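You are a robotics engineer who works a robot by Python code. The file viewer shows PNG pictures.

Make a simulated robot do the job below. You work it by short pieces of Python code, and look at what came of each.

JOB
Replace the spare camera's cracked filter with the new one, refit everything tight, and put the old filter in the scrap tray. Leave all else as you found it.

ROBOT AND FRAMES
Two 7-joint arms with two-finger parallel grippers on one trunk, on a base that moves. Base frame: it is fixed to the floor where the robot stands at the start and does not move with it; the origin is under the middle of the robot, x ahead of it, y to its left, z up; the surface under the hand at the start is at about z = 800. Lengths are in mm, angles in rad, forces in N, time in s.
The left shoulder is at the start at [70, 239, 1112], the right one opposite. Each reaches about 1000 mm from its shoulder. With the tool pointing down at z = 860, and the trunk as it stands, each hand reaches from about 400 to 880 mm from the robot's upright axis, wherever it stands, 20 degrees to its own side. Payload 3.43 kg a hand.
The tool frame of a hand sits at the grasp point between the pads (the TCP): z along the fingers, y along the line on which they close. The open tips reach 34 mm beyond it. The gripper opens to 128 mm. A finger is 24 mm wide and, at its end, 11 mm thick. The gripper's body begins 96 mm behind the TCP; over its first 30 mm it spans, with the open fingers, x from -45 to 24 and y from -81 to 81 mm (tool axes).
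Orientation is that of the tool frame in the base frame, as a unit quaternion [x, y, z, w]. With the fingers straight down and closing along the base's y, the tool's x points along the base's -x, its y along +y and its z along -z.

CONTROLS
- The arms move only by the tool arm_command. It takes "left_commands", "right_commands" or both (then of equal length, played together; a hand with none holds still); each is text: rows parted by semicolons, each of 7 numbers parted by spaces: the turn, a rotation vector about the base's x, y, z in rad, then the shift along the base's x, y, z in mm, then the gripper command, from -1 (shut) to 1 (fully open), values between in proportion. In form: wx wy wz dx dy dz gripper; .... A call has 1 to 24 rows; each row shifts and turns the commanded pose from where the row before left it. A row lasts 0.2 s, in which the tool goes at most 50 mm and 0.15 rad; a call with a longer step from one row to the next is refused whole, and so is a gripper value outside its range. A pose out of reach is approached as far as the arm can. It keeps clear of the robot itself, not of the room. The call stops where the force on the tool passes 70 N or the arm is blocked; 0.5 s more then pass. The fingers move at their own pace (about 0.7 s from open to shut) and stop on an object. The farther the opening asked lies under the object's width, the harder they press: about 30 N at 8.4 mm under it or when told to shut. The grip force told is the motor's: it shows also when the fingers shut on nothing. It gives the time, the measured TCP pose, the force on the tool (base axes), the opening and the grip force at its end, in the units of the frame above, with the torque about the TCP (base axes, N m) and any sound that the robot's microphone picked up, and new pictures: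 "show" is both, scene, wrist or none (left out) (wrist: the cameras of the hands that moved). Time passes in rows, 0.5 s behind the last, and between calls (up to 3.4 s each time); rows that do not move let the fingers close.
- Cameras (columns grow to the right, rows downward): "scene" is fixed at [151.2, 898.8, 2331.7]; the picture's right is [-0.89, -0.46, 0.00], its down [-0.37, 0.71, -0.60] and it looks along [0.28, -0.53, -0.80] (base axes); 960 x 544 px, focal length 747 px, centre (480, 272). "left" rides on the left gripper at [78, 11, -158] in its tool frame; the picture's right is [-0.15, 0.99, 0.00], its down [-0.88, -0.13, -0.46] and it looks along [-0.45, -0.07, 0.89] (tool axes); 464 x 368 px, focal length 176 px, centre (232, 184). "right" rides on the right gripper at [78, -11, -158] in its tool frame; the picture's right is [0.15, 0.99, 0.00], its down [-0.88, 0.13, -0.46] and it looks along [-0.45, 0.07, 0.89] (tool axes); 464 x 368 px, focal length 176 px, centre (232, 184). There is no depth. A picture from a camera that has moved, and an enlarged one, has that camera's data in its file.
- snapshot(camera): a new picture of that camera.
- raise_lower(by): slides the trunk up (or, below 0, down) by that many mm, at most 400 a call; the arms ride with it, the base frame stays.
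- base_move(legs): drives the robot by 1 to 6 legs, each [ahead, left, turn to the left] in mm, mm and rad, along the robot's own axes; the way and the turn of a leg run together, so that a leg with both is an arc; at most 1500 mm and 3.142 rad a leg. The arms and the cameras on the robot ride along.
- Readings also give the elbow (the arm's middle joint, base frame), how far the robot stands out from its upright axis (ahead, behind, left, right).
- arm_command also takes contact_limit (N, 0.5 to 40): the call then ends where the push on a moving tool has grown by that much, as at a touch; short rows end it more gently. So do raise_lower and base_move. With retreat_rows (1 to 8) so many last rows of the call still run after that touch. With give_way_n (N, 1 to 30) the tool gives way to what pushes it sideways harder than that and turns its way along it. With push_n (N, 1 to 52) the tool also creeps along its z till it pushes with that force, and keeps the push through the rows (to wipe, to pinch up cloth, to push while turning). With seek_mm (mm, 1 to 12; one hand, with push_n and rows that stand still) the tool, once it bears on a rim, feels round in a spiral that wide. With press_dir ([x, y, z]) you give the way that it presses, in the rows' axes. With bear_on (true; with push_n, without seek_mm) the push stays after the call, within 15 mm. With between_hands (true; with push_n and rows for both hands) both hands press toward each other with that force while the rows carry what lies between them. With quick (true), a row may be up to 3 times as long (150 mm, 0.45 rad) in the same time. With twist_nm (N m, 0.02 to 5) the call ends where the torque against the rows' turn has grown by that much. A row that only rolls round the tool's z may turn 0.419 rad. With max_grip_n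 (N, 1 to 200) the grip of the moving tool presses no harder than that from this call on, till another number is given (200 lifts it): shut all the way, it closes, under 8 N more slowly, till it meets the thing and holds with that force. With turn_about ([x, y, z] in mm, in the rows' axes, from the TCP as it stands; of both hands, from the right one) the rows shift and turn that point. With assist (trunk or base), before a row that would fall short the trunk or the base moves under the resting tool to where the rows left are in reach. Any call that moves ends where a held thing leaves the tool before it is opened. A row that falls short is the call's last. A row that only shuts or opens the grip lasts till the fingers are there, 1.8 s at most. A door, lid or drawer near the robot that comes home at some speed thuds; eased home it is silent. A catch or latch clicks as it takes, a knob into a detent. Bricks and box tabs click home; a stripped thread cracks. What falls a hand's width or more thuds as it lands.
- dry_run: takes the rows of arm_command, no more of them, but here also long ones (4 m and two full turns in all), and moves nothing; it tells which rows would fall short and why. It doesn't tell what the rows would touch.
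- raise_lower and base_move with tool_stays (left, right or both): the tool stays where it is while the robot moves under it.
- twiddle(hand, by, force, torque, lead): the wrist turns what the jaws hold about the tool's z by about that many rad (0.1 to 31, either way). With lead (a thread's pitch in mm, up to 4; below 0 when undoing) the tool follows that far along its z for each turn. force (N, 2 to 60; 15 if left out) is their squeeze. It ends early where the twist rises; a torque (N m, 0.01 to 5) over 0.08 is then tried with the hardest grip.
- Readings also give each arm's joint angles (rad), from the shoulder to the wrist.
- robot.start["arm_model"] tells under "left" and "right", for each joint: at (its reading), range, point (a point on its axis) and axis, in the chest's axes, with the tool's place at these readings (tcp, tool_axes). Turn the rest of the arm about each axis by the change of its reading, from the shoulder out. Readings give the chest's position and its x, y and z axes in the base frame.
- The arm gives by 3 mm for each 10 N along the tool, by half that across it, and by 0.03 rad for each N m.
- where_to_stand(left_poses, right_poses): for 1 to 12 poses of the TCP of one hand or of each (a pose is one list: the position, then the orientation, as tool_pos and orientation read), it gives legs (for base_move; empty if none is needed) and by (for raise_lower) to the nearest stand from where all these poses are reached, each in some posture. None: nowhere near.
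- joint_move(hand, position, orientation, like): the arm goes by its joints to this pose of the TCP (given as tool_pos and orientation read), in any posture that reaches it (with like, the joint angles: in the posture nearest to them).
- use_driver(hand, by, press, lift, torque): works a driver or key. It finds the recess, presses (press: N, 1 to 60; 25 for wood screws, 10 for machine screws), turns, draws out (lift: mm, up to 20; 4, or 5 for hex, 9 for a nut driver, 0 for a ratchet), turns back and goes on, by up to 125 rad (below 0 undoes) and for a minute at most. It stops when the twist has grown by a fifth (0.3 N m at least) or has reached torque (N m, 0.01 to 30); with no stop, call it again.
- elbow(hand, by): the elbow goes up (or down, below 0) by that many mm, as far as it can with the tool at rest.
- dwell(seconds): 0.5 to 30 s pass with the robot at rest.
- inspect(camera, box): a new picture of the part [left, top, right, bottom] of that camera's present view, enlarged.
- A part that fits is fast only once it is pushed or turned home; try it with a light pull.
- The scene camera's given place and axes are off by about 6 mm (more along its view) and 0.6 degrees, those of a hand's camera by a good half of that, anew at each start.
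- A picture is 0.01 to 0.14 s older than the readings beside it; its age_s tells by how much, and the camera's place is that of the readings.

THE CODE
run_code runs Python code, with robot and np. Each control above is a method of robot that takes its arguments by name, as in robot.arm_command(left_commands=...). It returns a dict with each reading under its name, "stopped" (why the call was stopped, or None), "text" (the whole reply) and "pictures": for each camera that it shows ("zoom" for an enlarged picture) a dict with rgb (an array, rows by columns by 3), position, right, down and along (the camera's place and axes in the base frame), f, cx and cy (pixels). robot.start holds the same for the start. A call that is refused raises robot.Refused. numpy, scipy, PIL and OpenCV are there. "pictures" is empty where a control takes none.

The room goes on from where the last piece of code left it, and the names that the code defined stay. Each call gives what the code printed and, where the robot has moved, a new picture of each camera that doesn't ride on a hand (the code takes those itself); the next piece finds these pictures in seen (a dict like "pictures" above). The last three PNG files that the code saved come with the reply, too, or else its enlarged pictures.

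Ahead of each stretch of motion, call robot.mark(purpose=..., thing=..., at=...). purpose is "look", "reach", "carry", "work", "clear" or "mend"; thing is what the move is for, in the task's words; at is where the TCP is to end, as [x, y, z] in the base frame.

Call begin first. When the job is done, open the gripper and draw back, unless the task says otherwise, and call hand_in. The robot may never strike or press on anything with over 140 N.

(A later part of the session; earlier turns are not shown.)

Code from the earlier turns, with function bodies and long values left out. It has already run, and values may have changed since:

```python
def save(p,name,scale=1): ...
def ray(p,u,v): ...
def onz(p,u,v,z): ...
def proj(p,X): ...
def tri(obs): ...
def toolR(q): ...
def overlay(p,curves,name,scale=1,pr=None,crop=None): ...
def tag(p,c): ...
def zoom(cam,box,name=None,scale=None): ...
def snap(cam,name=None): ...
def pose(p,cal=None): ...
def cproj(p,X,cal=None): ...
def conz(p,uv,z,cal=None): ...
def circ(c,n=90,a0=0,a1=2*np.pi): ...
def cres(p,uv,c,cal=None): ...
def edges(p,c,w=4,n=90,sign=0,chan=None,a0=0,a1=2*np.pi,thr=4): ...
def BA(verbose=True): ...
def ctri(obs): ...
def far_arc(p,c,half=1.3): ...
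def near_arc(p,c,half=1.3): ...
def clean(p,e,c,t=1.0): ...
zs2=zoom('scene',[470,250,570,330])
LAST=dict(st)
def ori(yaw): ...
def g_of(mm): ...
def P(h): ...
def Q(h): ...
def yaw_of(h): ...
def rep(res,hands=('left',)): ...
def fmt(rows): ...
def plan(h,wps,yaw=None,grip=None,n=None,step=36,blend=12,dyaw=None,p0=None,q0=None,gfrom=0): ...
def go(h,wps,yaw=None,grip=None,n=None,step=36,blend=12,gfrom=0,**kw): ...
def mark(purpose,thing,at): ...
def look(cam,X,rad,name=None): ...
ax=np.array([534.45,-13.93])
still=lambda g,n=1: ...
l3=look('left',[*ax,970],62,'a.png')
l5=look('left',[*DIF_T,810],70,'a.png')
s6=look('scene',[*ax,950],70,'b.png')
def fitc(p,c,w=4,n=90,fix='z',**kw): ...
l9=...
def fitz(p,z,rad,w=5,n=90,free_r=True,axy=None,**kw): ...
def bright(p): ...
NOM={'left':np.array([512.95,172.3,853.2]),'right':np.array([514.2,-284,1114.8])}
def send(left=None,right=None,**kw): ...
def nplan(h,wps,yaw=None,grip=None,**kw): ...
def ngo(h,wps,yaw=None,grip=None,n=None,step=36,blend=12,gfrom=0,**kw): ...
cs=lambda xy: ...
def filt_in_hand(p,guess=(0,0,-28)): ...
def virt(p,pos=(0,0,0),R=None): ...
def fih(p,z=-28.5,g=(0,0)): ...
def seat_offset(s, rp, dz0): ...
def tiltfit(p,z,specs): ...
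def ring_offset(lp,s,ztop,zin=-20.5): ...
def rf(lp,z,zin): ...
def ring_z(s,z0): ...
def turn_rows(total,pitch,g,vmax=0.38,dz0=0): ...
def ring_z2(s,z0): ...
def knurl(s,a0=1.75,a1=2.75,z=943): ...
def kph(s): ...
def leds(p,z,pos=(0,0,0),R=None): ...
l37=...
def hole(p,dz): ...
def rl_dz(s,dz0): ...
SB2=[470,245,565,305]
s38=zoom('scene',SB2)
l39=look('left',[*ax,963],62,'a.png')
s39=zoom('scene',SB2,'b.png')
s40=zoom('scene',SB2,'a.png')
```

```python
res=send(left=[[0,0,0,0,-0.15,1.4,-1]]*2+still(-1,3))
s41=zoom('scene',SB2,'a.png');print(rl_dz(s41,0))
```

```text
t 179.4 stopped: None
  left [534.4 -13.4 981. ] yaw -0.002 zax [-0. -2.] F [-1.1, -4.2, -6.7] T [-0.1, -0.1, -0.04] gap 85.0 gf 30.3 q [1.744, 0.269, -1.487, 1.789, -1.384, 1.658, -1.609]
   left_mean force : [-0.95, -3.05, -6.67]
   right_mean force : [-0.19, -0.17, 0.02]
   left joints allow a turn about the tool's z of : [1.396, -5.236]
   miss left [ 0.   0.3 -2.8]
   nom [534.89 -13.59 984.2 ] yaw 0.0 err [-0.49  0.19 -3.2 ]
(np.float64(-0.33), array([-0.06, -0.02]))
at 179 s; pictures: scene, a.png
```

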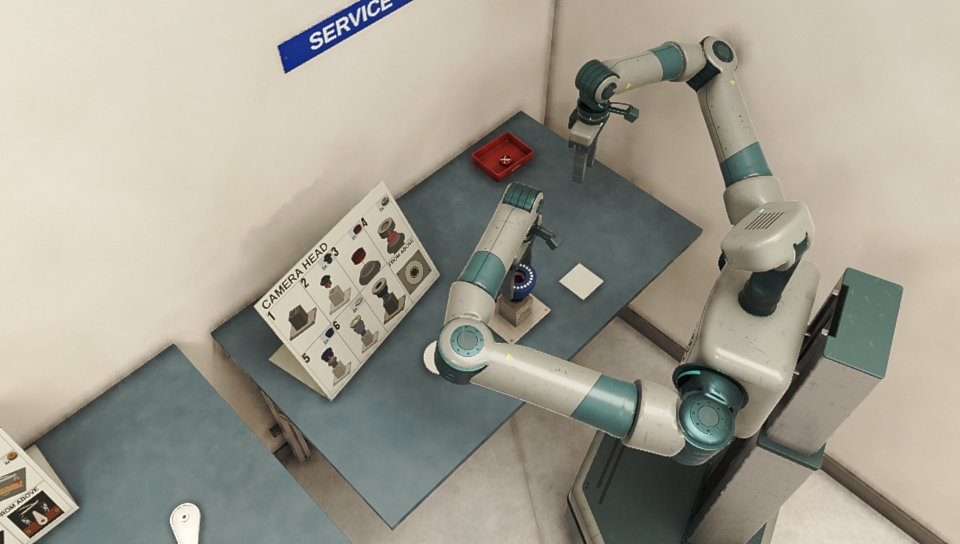

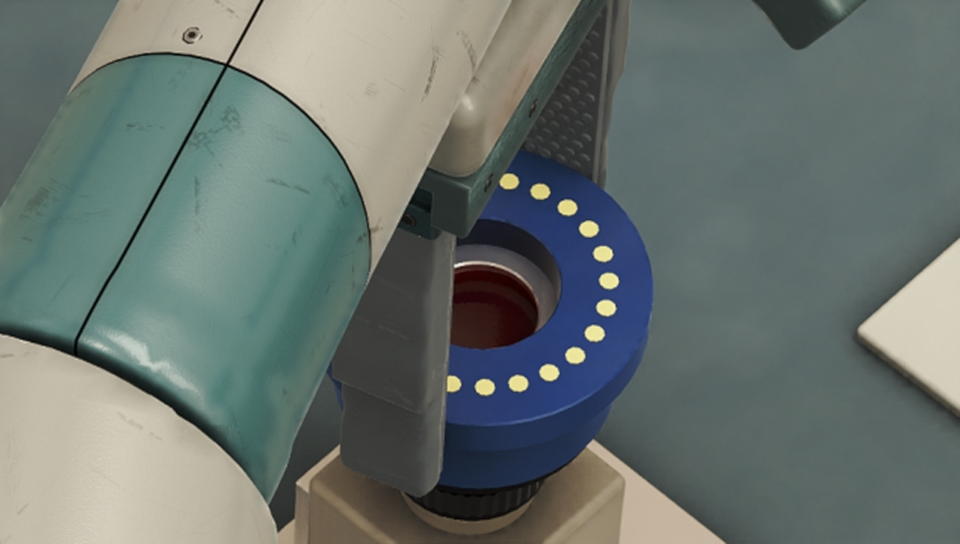

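```python
mark('clear','blue ring light',[*ax,1020])
send(left=[[0,0,0,0,0,-1.5,g_of(106)]]+still(g_of(106)))
DXY=np.array([631.6,169.8])
mark('reach','white diffuser',[*DXY,835])
p=NOM['left']
ngo('left',[[p[0],p[1]+2,1024],[605,135,1005],[*DXY,900],[*DXY,860]],blend=14)
l42=look('left',[*DXY,810],65,'a.png');s42=zoom('scene',SB2,'b.png');print(rl_dz(s42,0))
def dif(p,z):
    v=virt(p);a=fitc(v,[0,0,z,20.8],12,sign=1,thr=3);b=fitc(v,[*a[0][:2],z,46.3],6,sign=-1,thr=3,**far_arc(v,(0,0),1.2));return a,b
print('was held',dif(l5,-24.6),dif(l3,-24.6));print('now',dif(l42,-49.7))
```

```text
t 180.2 stopped: None
  left [534.7 -12.1 983.7] yaw -0.002 zax [0. 0.] F [-1.7, 1.2, 0.4] T [-0.04, -0.02, -0.01] gap 106.0 gf 0.1 q [1.745, 0.269, -1.485, 1.785, -1.382, 1.662, -1.611]
   left joints allow a turn about the tool's z of : [1.396, -5.236]
   miss left [0.3 1.3 4.2]
   nom [534.89 -13.59 982.7 ] yaw 0.0 err [-0.19  1.49  1.  ]
t 184.0 stopped: None
  left [630.4 169.5 861.1] yaw -0.002 zax [0. 0.] F [0.0, -0.3, -0.4] T [0.03, 0.03, -0.03] gap 106.0 gf 0.0 q [1.552, 0.599, -1.569, 1.689, -1.59, 1.562, -2.053]
   left joints allow a turn about the tool's z of : [0.873, -5.061]
   miss left [-1.01 -1.79  0.1 ]
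   nom [631.6 169.8 860. ] yaw 0.0 err [-1.2 -0.3  1.1]
(np.float64(-0.36), array([-0.04, -0.02]))
was held ((array([  0.19,   0.55, -24.6 ,  20.54]), 0.11, 90), (array([  0.08,   0.59, -24.6 ,  45.93]), 0.1, 90)) ((array([  0.17,   0.58, -24.6 ,  20.6 ]), 0.17, 90), (array([  0.22,   0.6 , -24.6 ,  45.77]), 0.1, 90))
now ((array([ -0.59,   0.05, -49.7 ,  20.37]), 0.2, 90), (array([ -0.54,   0.04, -49.7 ,  45.42]), 0.1, 90))
at 184 s; pictures: scene, a.png, b.png
```

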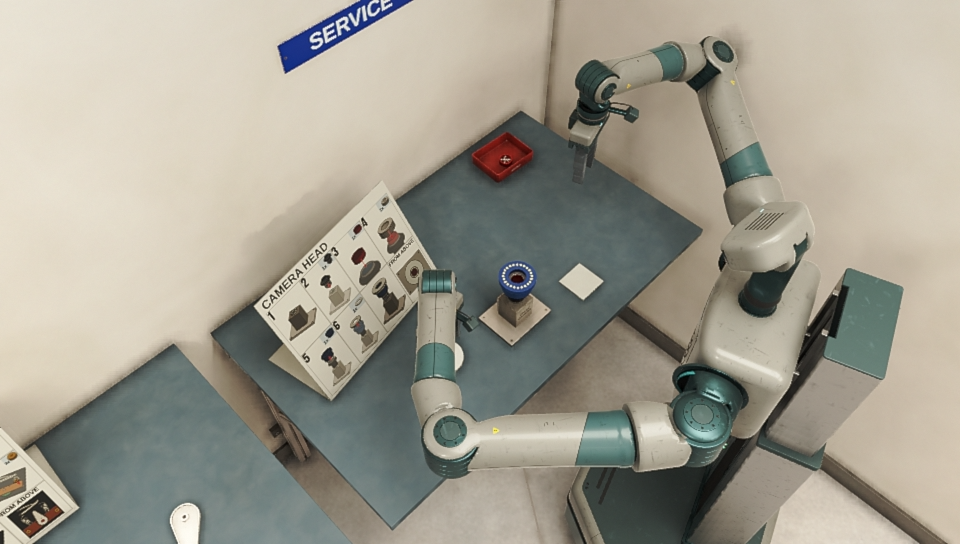

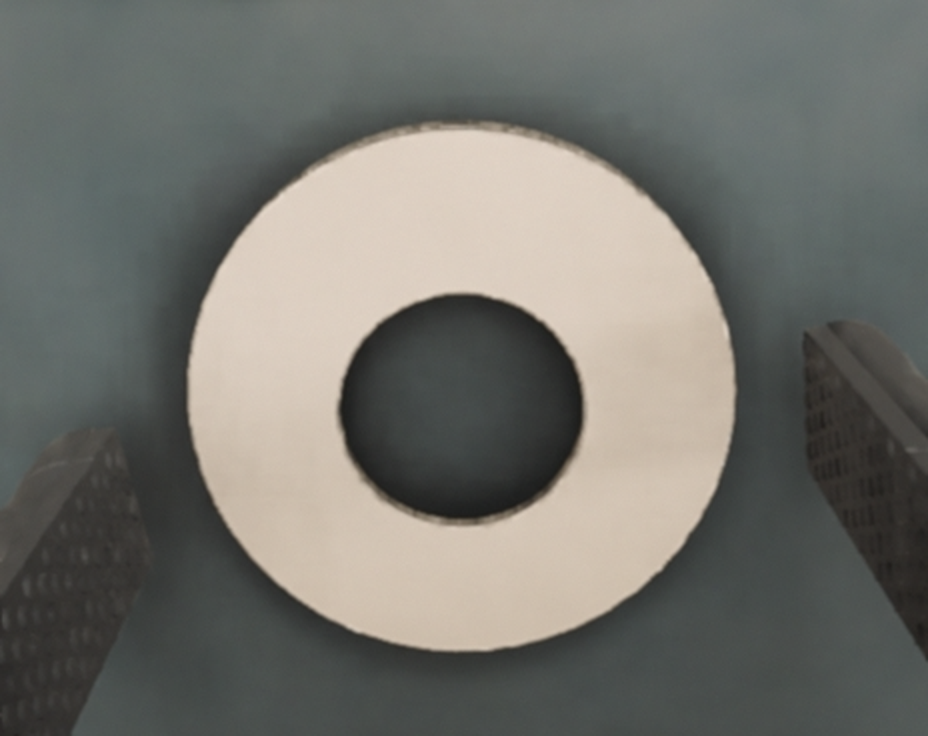

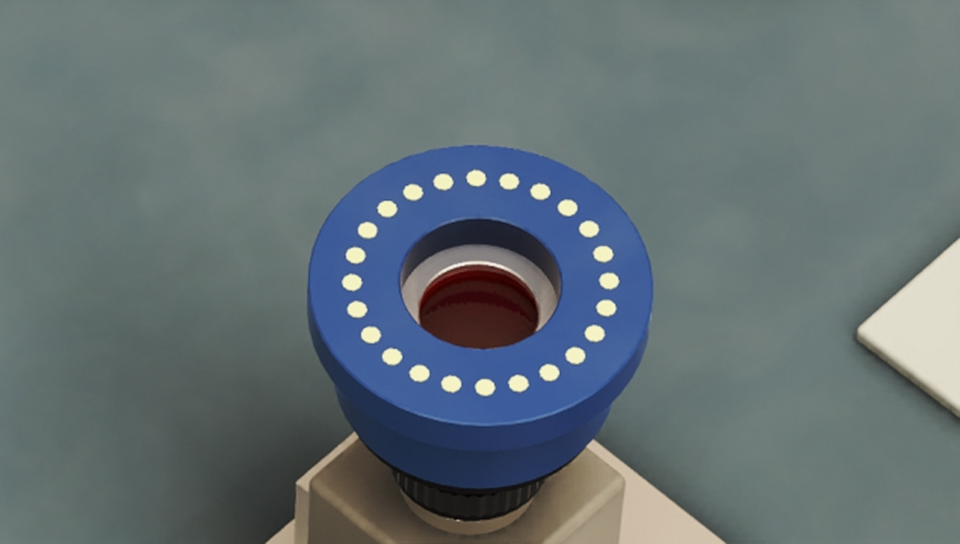

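```python
ngo('left',[NOM['left']+[0,-0.5,-26.0]],grip=g_of(101),step=12)
if LAST['stopped'] is None and LAST['left_contact_force'][2]<5:
    send(left=still(-1))
    l43=look('left',[*DXY,810],65);ih=dif(l43,-25.6);print(ih)
    if 90.5<LAST['left_finger_gap']<93:
        DSEAT=np.array([534.89-0.35,-13.6+0.43])-ih[0][0][:2]
        mark('carry','white diffuser, onto the ring light',[*DSEAT,995])
        p=NOM['left']
        ngo('left',[[p[0],p[1],895],[605,135,1020],[*DSEAT,1036],[*DSEAT,1010]],blend=13)
        l44=look('left',[*ax,975],65,'a.png');s44=zoom('scene',SB2,'b.png');r44=look('right',[*ax,960],75,'c.png')
        print(dif(l44,-25.6))
        def dsc(s,dz):
            kw=dict(fix='both',sign=-1,thr=2,a0=-3.0,a1=-1.9)
            return fitc(s,[*ax,969.6+dz,46.3],8,**kw)[0][:2]-fitc(zs2,[*ax,969.6,46.3],8,**kw)[0][:2]
        def dhand(p,dz,zin):
            v=virt(p)
            k=fitc(v,[0,.4,zin-17.5-dz,15.0],8,fix='both',sign=1,thr=1,**far_arc(v,(0,0),1.3))
            return dif(p,zin)[1][0][:2]-k[0][:2]
        ref=dhand(l3,0,-24.6)
        for dz in (12,13,14,15): print(dz,'scene',dsc(s44,dz),'hand',dhand(l44,dz,-25.6)-ref)
```

```text
t 185.3 stopped: None
  left [633.2 169.  833.5] yaw -0.002 zax [-2.  0.] F [-0.2, -1.0, 0.0] T [-0.02, 0.02, -0.03] gap 101.0 gf 0.2 q [1.513, 0.595, -1.583, 1.679, -1.625, 1.531, -2.056]
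   left joints allow a turn about the tool's z of : [0.873, -5.061]
   miss left [ 2.8  0.  -1.6]
   nom [631.6 169.3 834. ] yaw 0.0 err [ 1.6 -0.3 -0.5]
t 186.3 stopped: None
  left [630.9 170.2 834.5] yaw -0.004 zax [2.01 4.  ] F [-0.3, 0.3, 0.3] T [-0.01, 0.04, -0.01] gap 91.8 gf 30.6 q [1.513, 0.595, -1.585, 1.688, -1.632, 1.529, -2.049]
   left_mean force : [-0.13, 0.03, 0.29]
   right_mean force : [0.03, 0.01, 0.06]
   left joints allow a turn about the tool's z of : [0.873, -5.061]
   miss left [-2.3  1.2  1. ]
   nom [631.6 169.3 834. ] yaw 0.0 err [-0.7  0.9  0.5]
((array([ -0.52,   0.53, -25.6 ,  20.64]), 0.19, 90), (array([ -0.39,   0.46, -25.6 ,  45.98]), 0.1, 90))
t 189.4 stopped: None
  left [ 535.   -14.  1011.2] yaw 0.000 zax [-2.  0.] F [-0.6, 0.1, -1.4] T [-0.01, 0.01, -0.01] gap 91.8 gf 30.2 q [1.785, 0.262, -1.466, 1.759, -1.34, 1.686, -1.62]
   left joints allow a turn about the tool's z of : [1.396, -5.411]
   miss left [ 0.64 -1.2   0.7 ]
   nom [ 535.06  -13.7  1010.  ] yaw 0.0 err [-0.06 -0.3   1.2 ]
((array([ -1.34,   0.6 , -25.6 ,  20.05]), 0.63, 90), (array([ -0.28,   0.45, -25.6 ,  45.86]), 0.1, 90))
12 scene [ 1.67 -2.77] hand [ 2.4  -0.27]
13 scene [ 1.42 -2.07] hand [ 1.98 -0.22]
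14 scene [ 1.17 -1.37] hand [ 1.56 -0.16]
15 scene [ 0.93 -0.67] hand [ 1.14 -0.11]
at 189 s; pictures: scene, a.png, b.png, c.png
```

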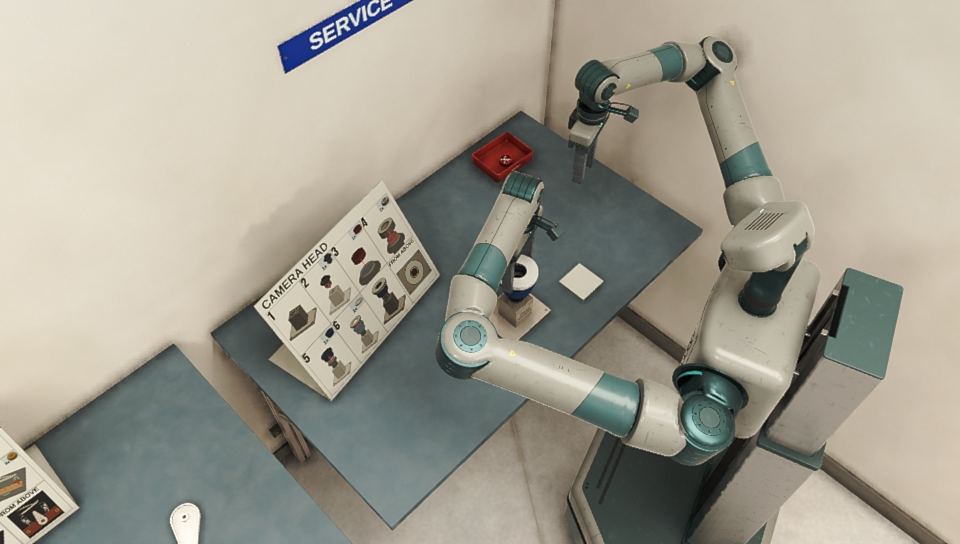

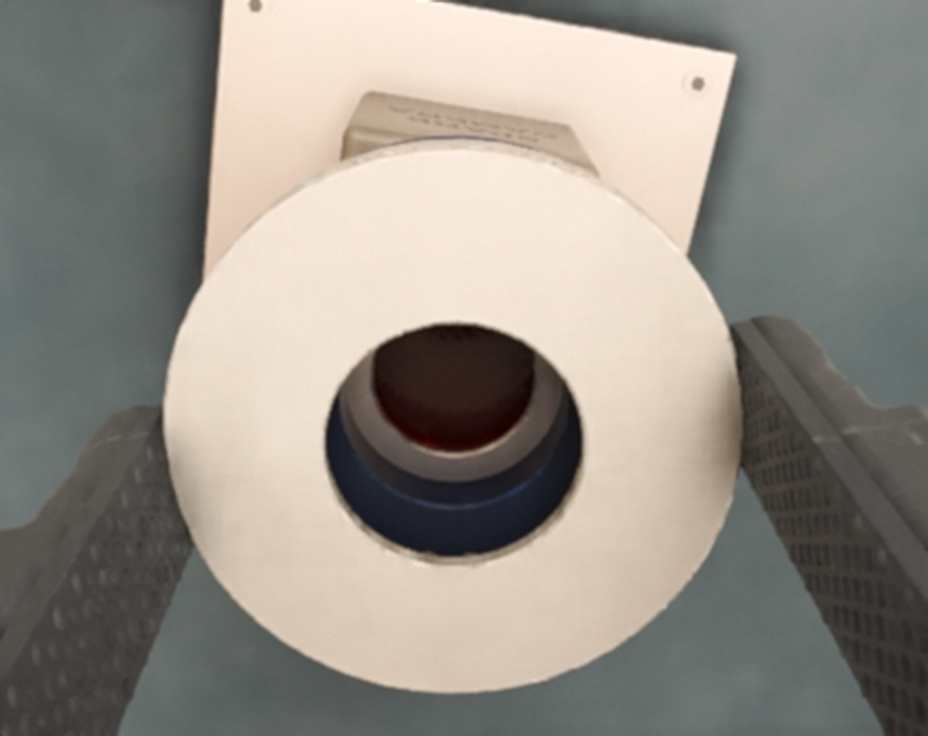

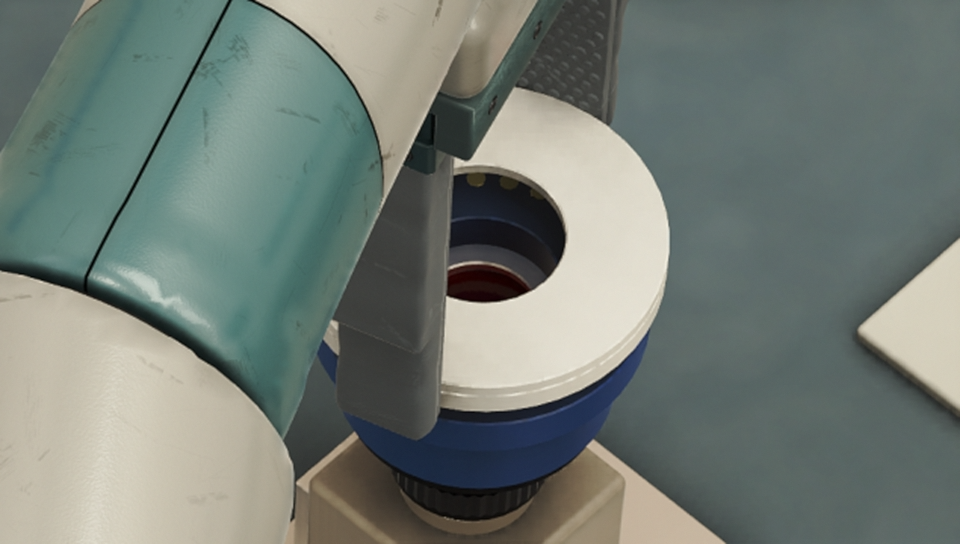

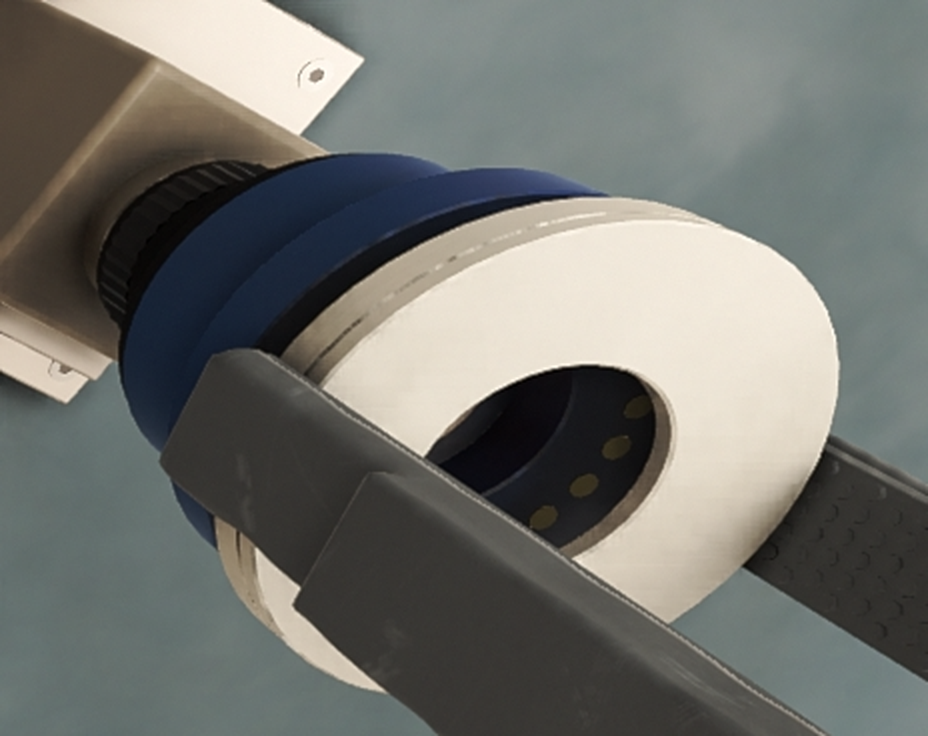

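```python
send(left=[[0,0,0,-0.7,0.05,-3,-1]]+[[0,0,0,0,0,-3,-1]]*2,contact_limit=8)
mark('work','white diffuser, press it home',[*NOM['left'][:2],994.5])
if LAST['stopped'] is None:
    res=send(left=[[0,0,0,0,0,-1.2,-1]]*12,contact_limit=22)
l45=look('left',[*ax,968],65,'a.png');s45=zoom('scene',SB2,'b.png');r45=look('right',[*ax,955],75,'c.png')
def d_dz(s,dz0=0):
    d=dsc(s,dz0);u=np.array([-0.25,0.70]);dz=-(d@u)/(u@u);return round(dz0+dz,2),d+u*dz
print(d_dz(s45))
```

```text
t 190.5 stopped: None
  left [ 534.6  -15.6 1001.6] yaw 0.000 zax [-2.  0.] F [0.2, 0.2, 0.2] T [-0.05, 0.0, -0.03] gap 91.8 gf 30.0 q [1.772, 0.262, -1.473, 1.768, -1.353, 1.676, -1.614]
   left joints allow a turn about the tool's z of : [1.396, -5.236]
   miss left [ 0.3  -1.65 -0.6 ]
   nom [ 534.36  -13.65 1001.  ] yaw 0.0 err [ 0.24 -1.95  0.6 ]
t 193.3 stopped: None
  left [533.7 -14.1 993.7] yaw 0.000 zax [-2.  0.] F [0.9, 1.7, 18.9] T [0.09, 0.08, -0.03] gap 91.8 gf 30.0 q [1.759, 0.264, -1.478, 1.772, -1.367, 1.67, -1.614]
   left joints allow a turn about the tool's z of : [1.396, -5.236]
   heard : snap
   miss left [-0.9  1.5  6.5]
   nom [534.36 -13.65 986.6 ] yaw 0.0 err [-0.66 -0.45  7.1 ]
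(np.float64(-0.21), array([-0.03, -0.01]))
at 193 s; pictures: scene, a.png, b.png, c.png
```

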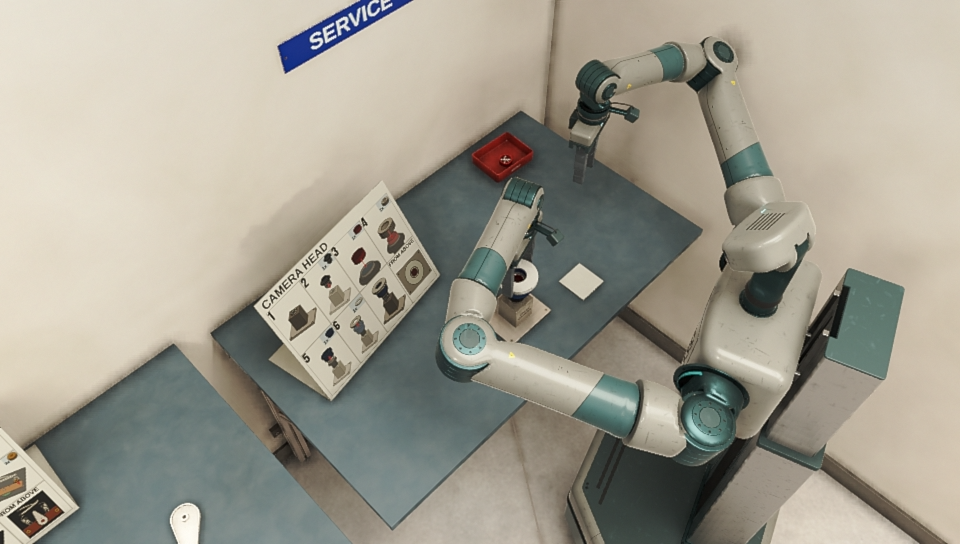

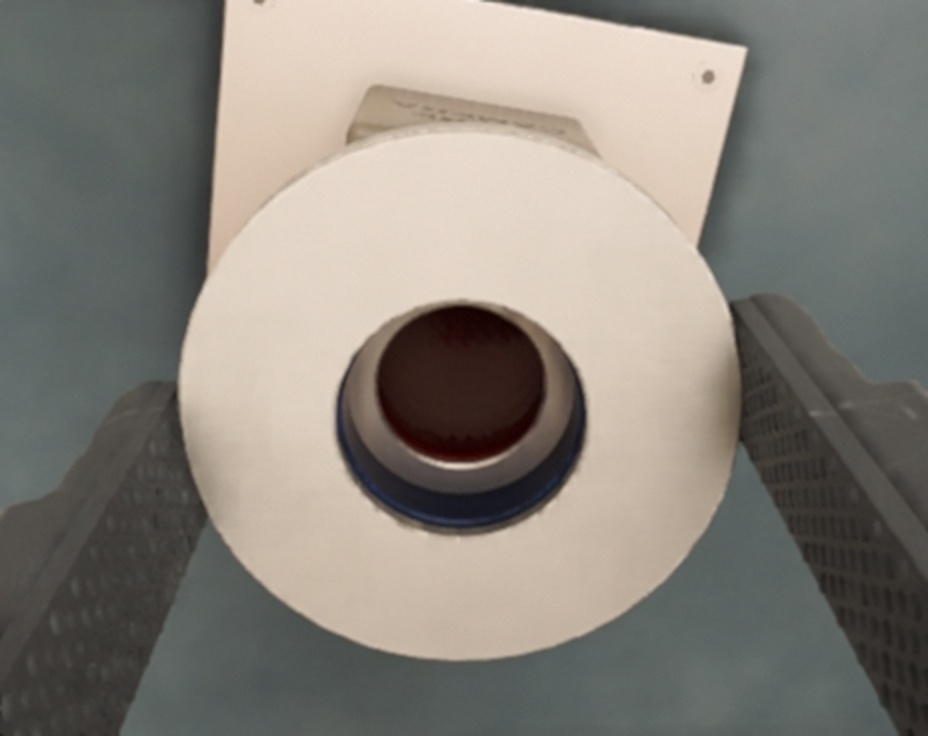

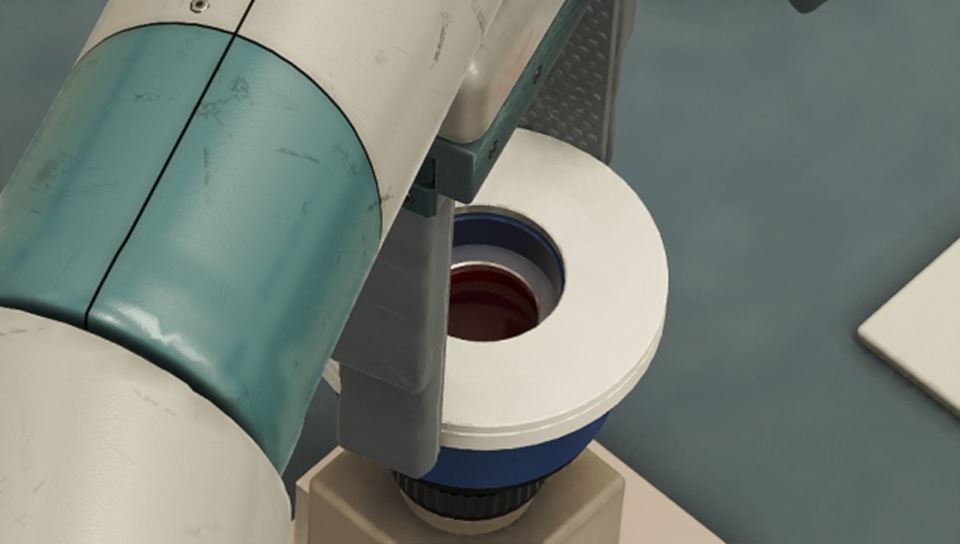

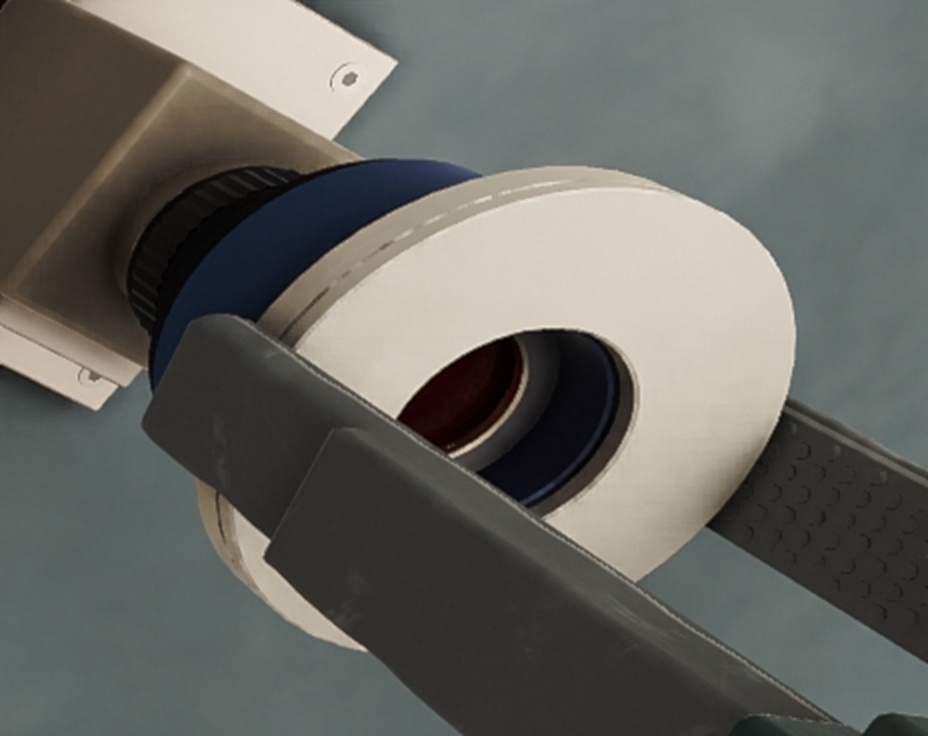

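```python
mark('work','white diffuser, light pull to check',[*NOM['left'][:2],994.5])
res=send(left=[[0,0,0,0,0,3,-1]]*2+[[0,0,0,0,0,1.4,-1],[0,0,0,0,0,.7,-1]]+still(-1,3))
fz=res['left_mean force'][2]
if fz>-2.0 and 'heard' not in res:
    res=send(left=[[0,0,0,0,0,min((fz+3)*0.32,2.5)/2,-1]]*2+still(-1,3))
s46=zoom('scene',SB2,'a.png');print(d_dz(s46))
```

```text
t 194.7 stopped: None
  left [533.7 -14.1 993.8] yaw 0.000 zax [-2.  0.] F [1.5, 1.6, -0.7] T [0.0, -0.02, 0.0] gap 91.8 gf 30.0 q [1.761, 0.264, -1.477, 1.777, -1.365, 1.67, -1.611]
   left_mean force : [0.58, 1.96, -0.19]
   right_mean force : [0.19, -0.39, -0.33]
   left joints allow a turn about the tool's z of : [1.396, -5.236]
   miss left [ 0.  0. -8.]
   nom [534.36 -13.65 994.7 ] yaw 0.0 err [-0.66 -0.45 -0.9 ]
t 195.8 stopped: None
  left [533.8 -14.1 993.8] yaw 0.000 zax [-2.  0.] F [-2.3, 1.8, -2.8] T [0.02, -0.06, 0.03] gap 91.8 gf 29.6 q [1.761, 0.265, -1.477, 1.775, -1.365, 1.672, -1.613]
   left_mean force : [-1.62, 1.02, -3.26]
   right_mean force : [-0.14, -0.22, 0.18]
   left joints allow a turn about the tool's z of : [1.396, -5.236]
   miss left [ 0.1  0.  -0.9]
   nom [534.36 -13.65 995.6 ] yaw 0.0 err [-0.56 -0.45 -1.8 ]
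(np.float64(-0.11), array([0.01, 0.  ]))
at 196 s; pictures: scene, a.png
```

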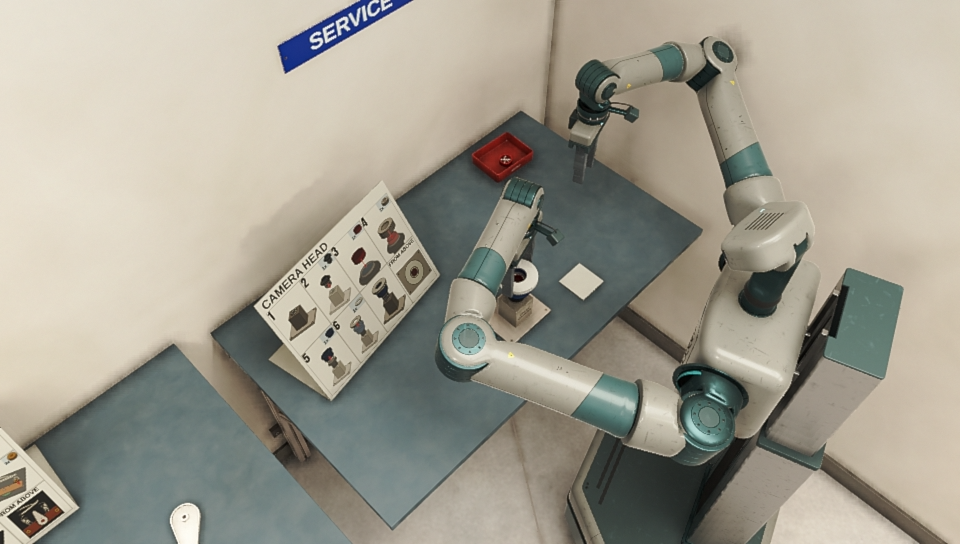

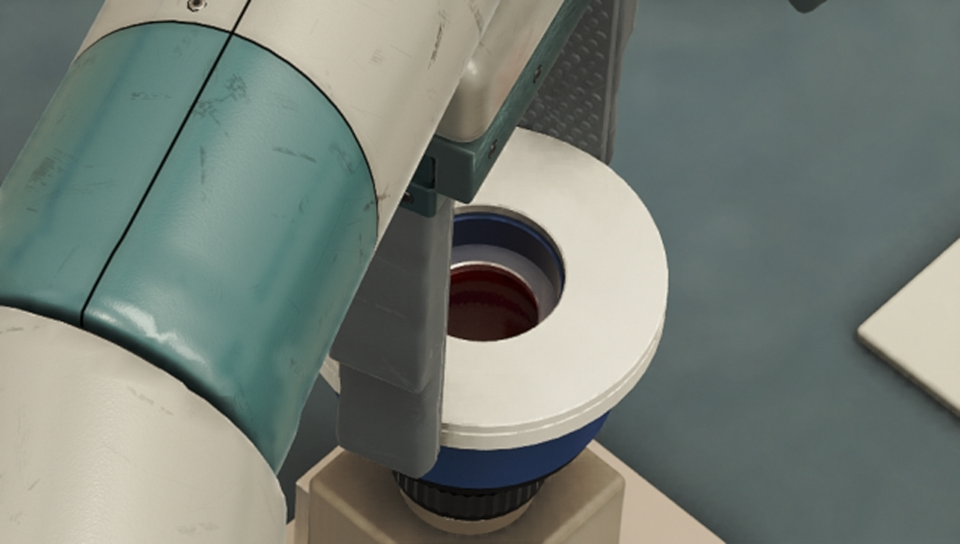

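```python
END=np.array([570,205,1090.])
mark('clear','spare camera',END)
send(left=[[0,0,0,0,0,-0.8,1]]+still(1))
p=NOM['left']
rows=nplan('left',[[p[0],p[1]+2,1045],END],blend=12)
send(left=rows,right=still(1,len(rows)))
sf=zoom('scene',[460,250,620,350],'a.png');print(d_dz(zoom('scene',SB2)))
tf=zoom('scene',[440,110,600,200],'b.png')
lf=look('left',[*ax,955],70,'c.png')
```

```text
t 197.8 stopped: None
  left [533.7 -13.6 993.5] yaw 0.000 zax [-2.  2.] F [-0.5, 1.1, 0.0] T [0.02, 0.02, -0.02] gap 127.9 gf 0.1 q [1.761, 0.265, -1.477, 1.777, -1.365, 1.672, -1.613]
   left joints allow a turn about the tool's z of : [1.396, -5.236]
   miss left [-0.1  0.5  0.5]
   nom [534.36 -13.65 994.8 ] yaw 0.0 err [-0.66  0.05 -1.3 ]
t 200.9 stopped: None
  left [ 569.2  203.4 1090.2] yaw 0.000 zax [-2.  2.] F [-0.2, -0.8, -0.5] T [0.0, 0.0, 0.01] gap 127.9 gf 0.1 q [1.957, 0.686, -1.522, 1.765, -1.218, 1.792, -2.018]
  right [ 499.1 -289.7 1091.3] yaw 0.000 zax [-4.  0.] F [-0.6, -0.2, 0.5] T [0.03, 0.0, -0.03] gap 128.2 gf 0.0 q [2.042, 0.935, -1.562, 1.977, -1.152, 1.806, -2.046]
   left joints allow a turn about the tool's z of : [1.047, -5.411]
   right joints allow a turn about the tool's z of : [5.411, -1.047]
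   miss left [-0.14 -1.65  1.5 ]
   miss right [ 0.   0.4 -0.1]
   nom [ 570.  205. 1090.] yaw 0.0 err [-0.8 -1.6  0.2]
   nom [ 500. -290. 1090.] yaw 0.0 err [-0.9  0.3  1.3]
(np.float64(-0.14), array([-0.02, -0.01]))
at 201 s; pictures: scene, a.png, b.png, c.png
```

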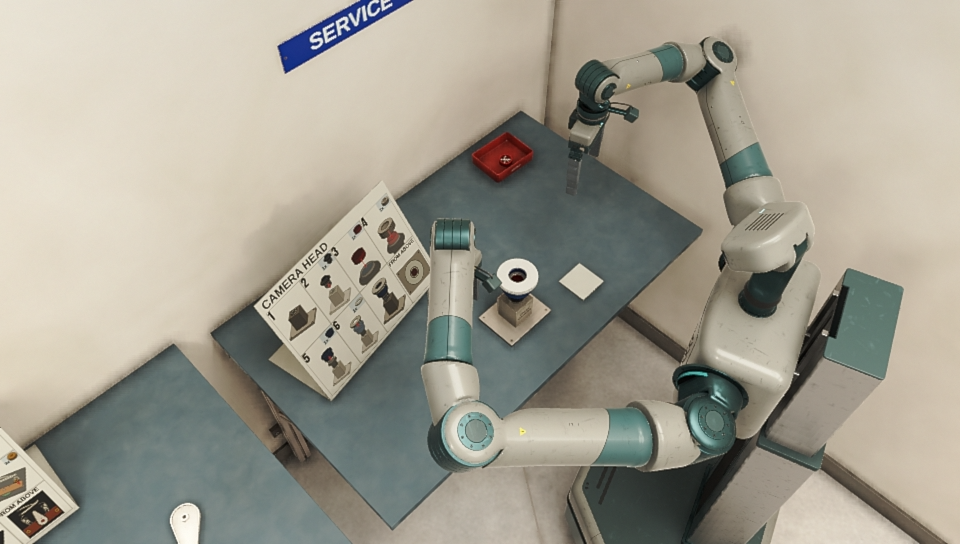

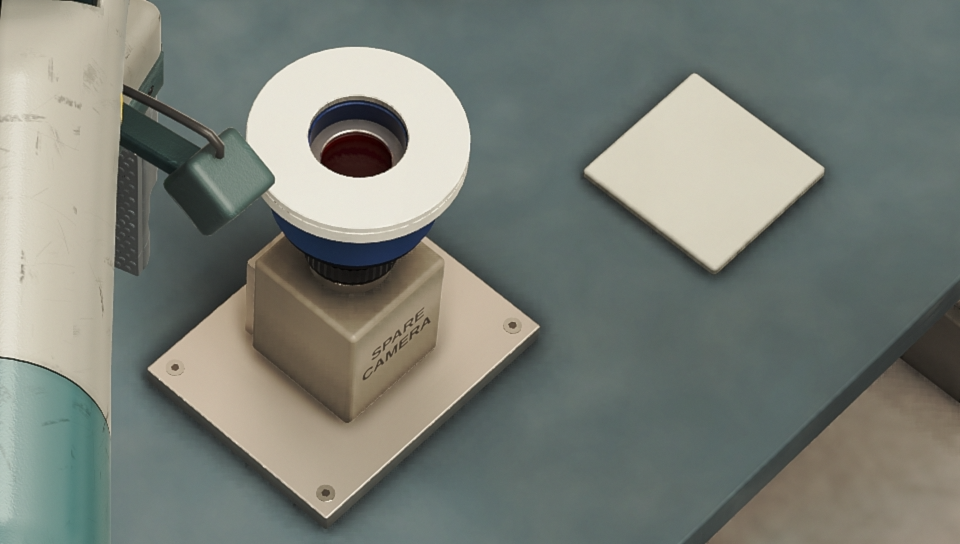

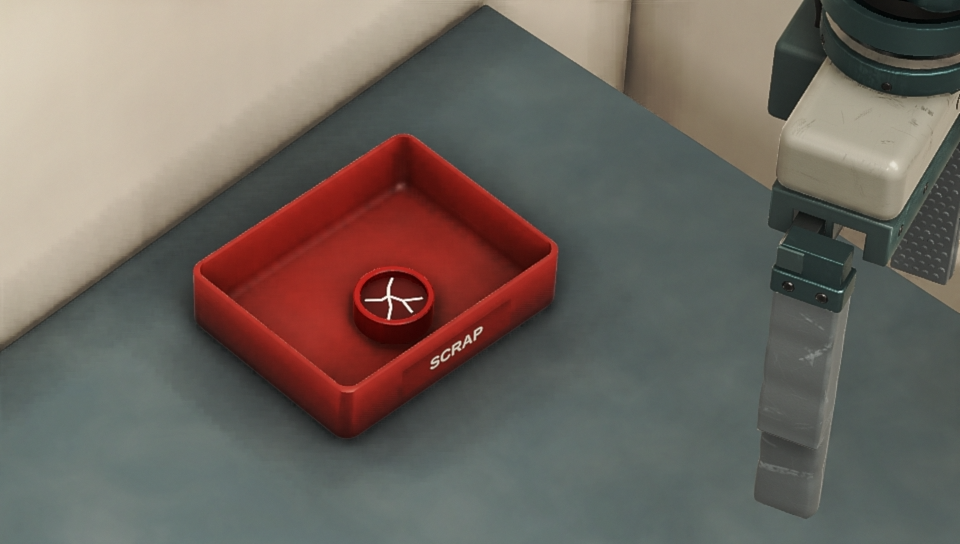

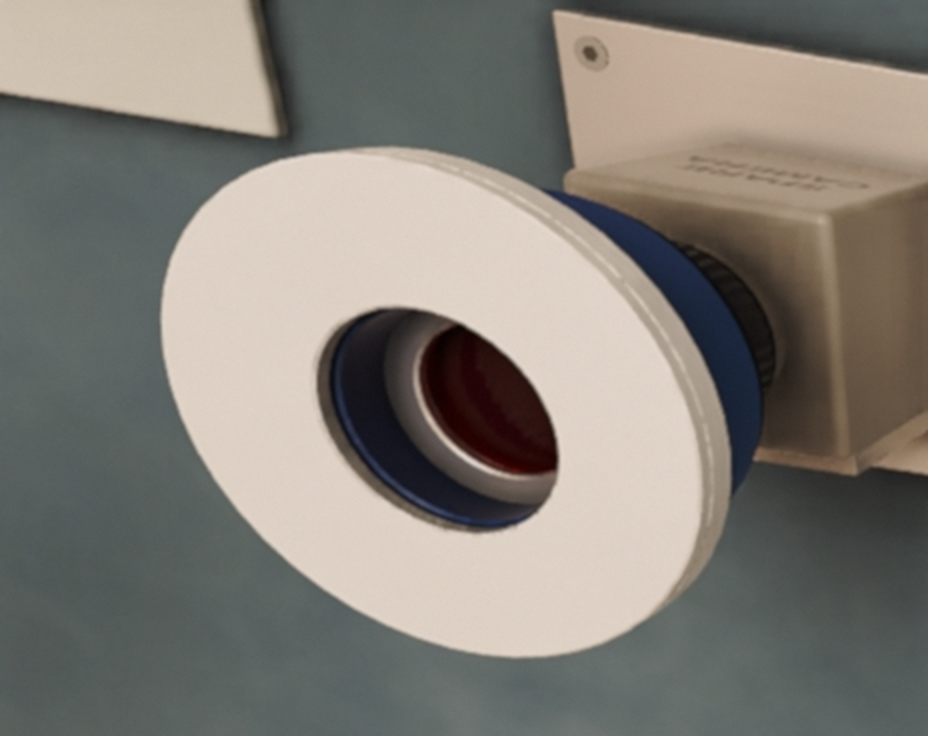

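Request:
hand_in()

```text
Handed in.
```

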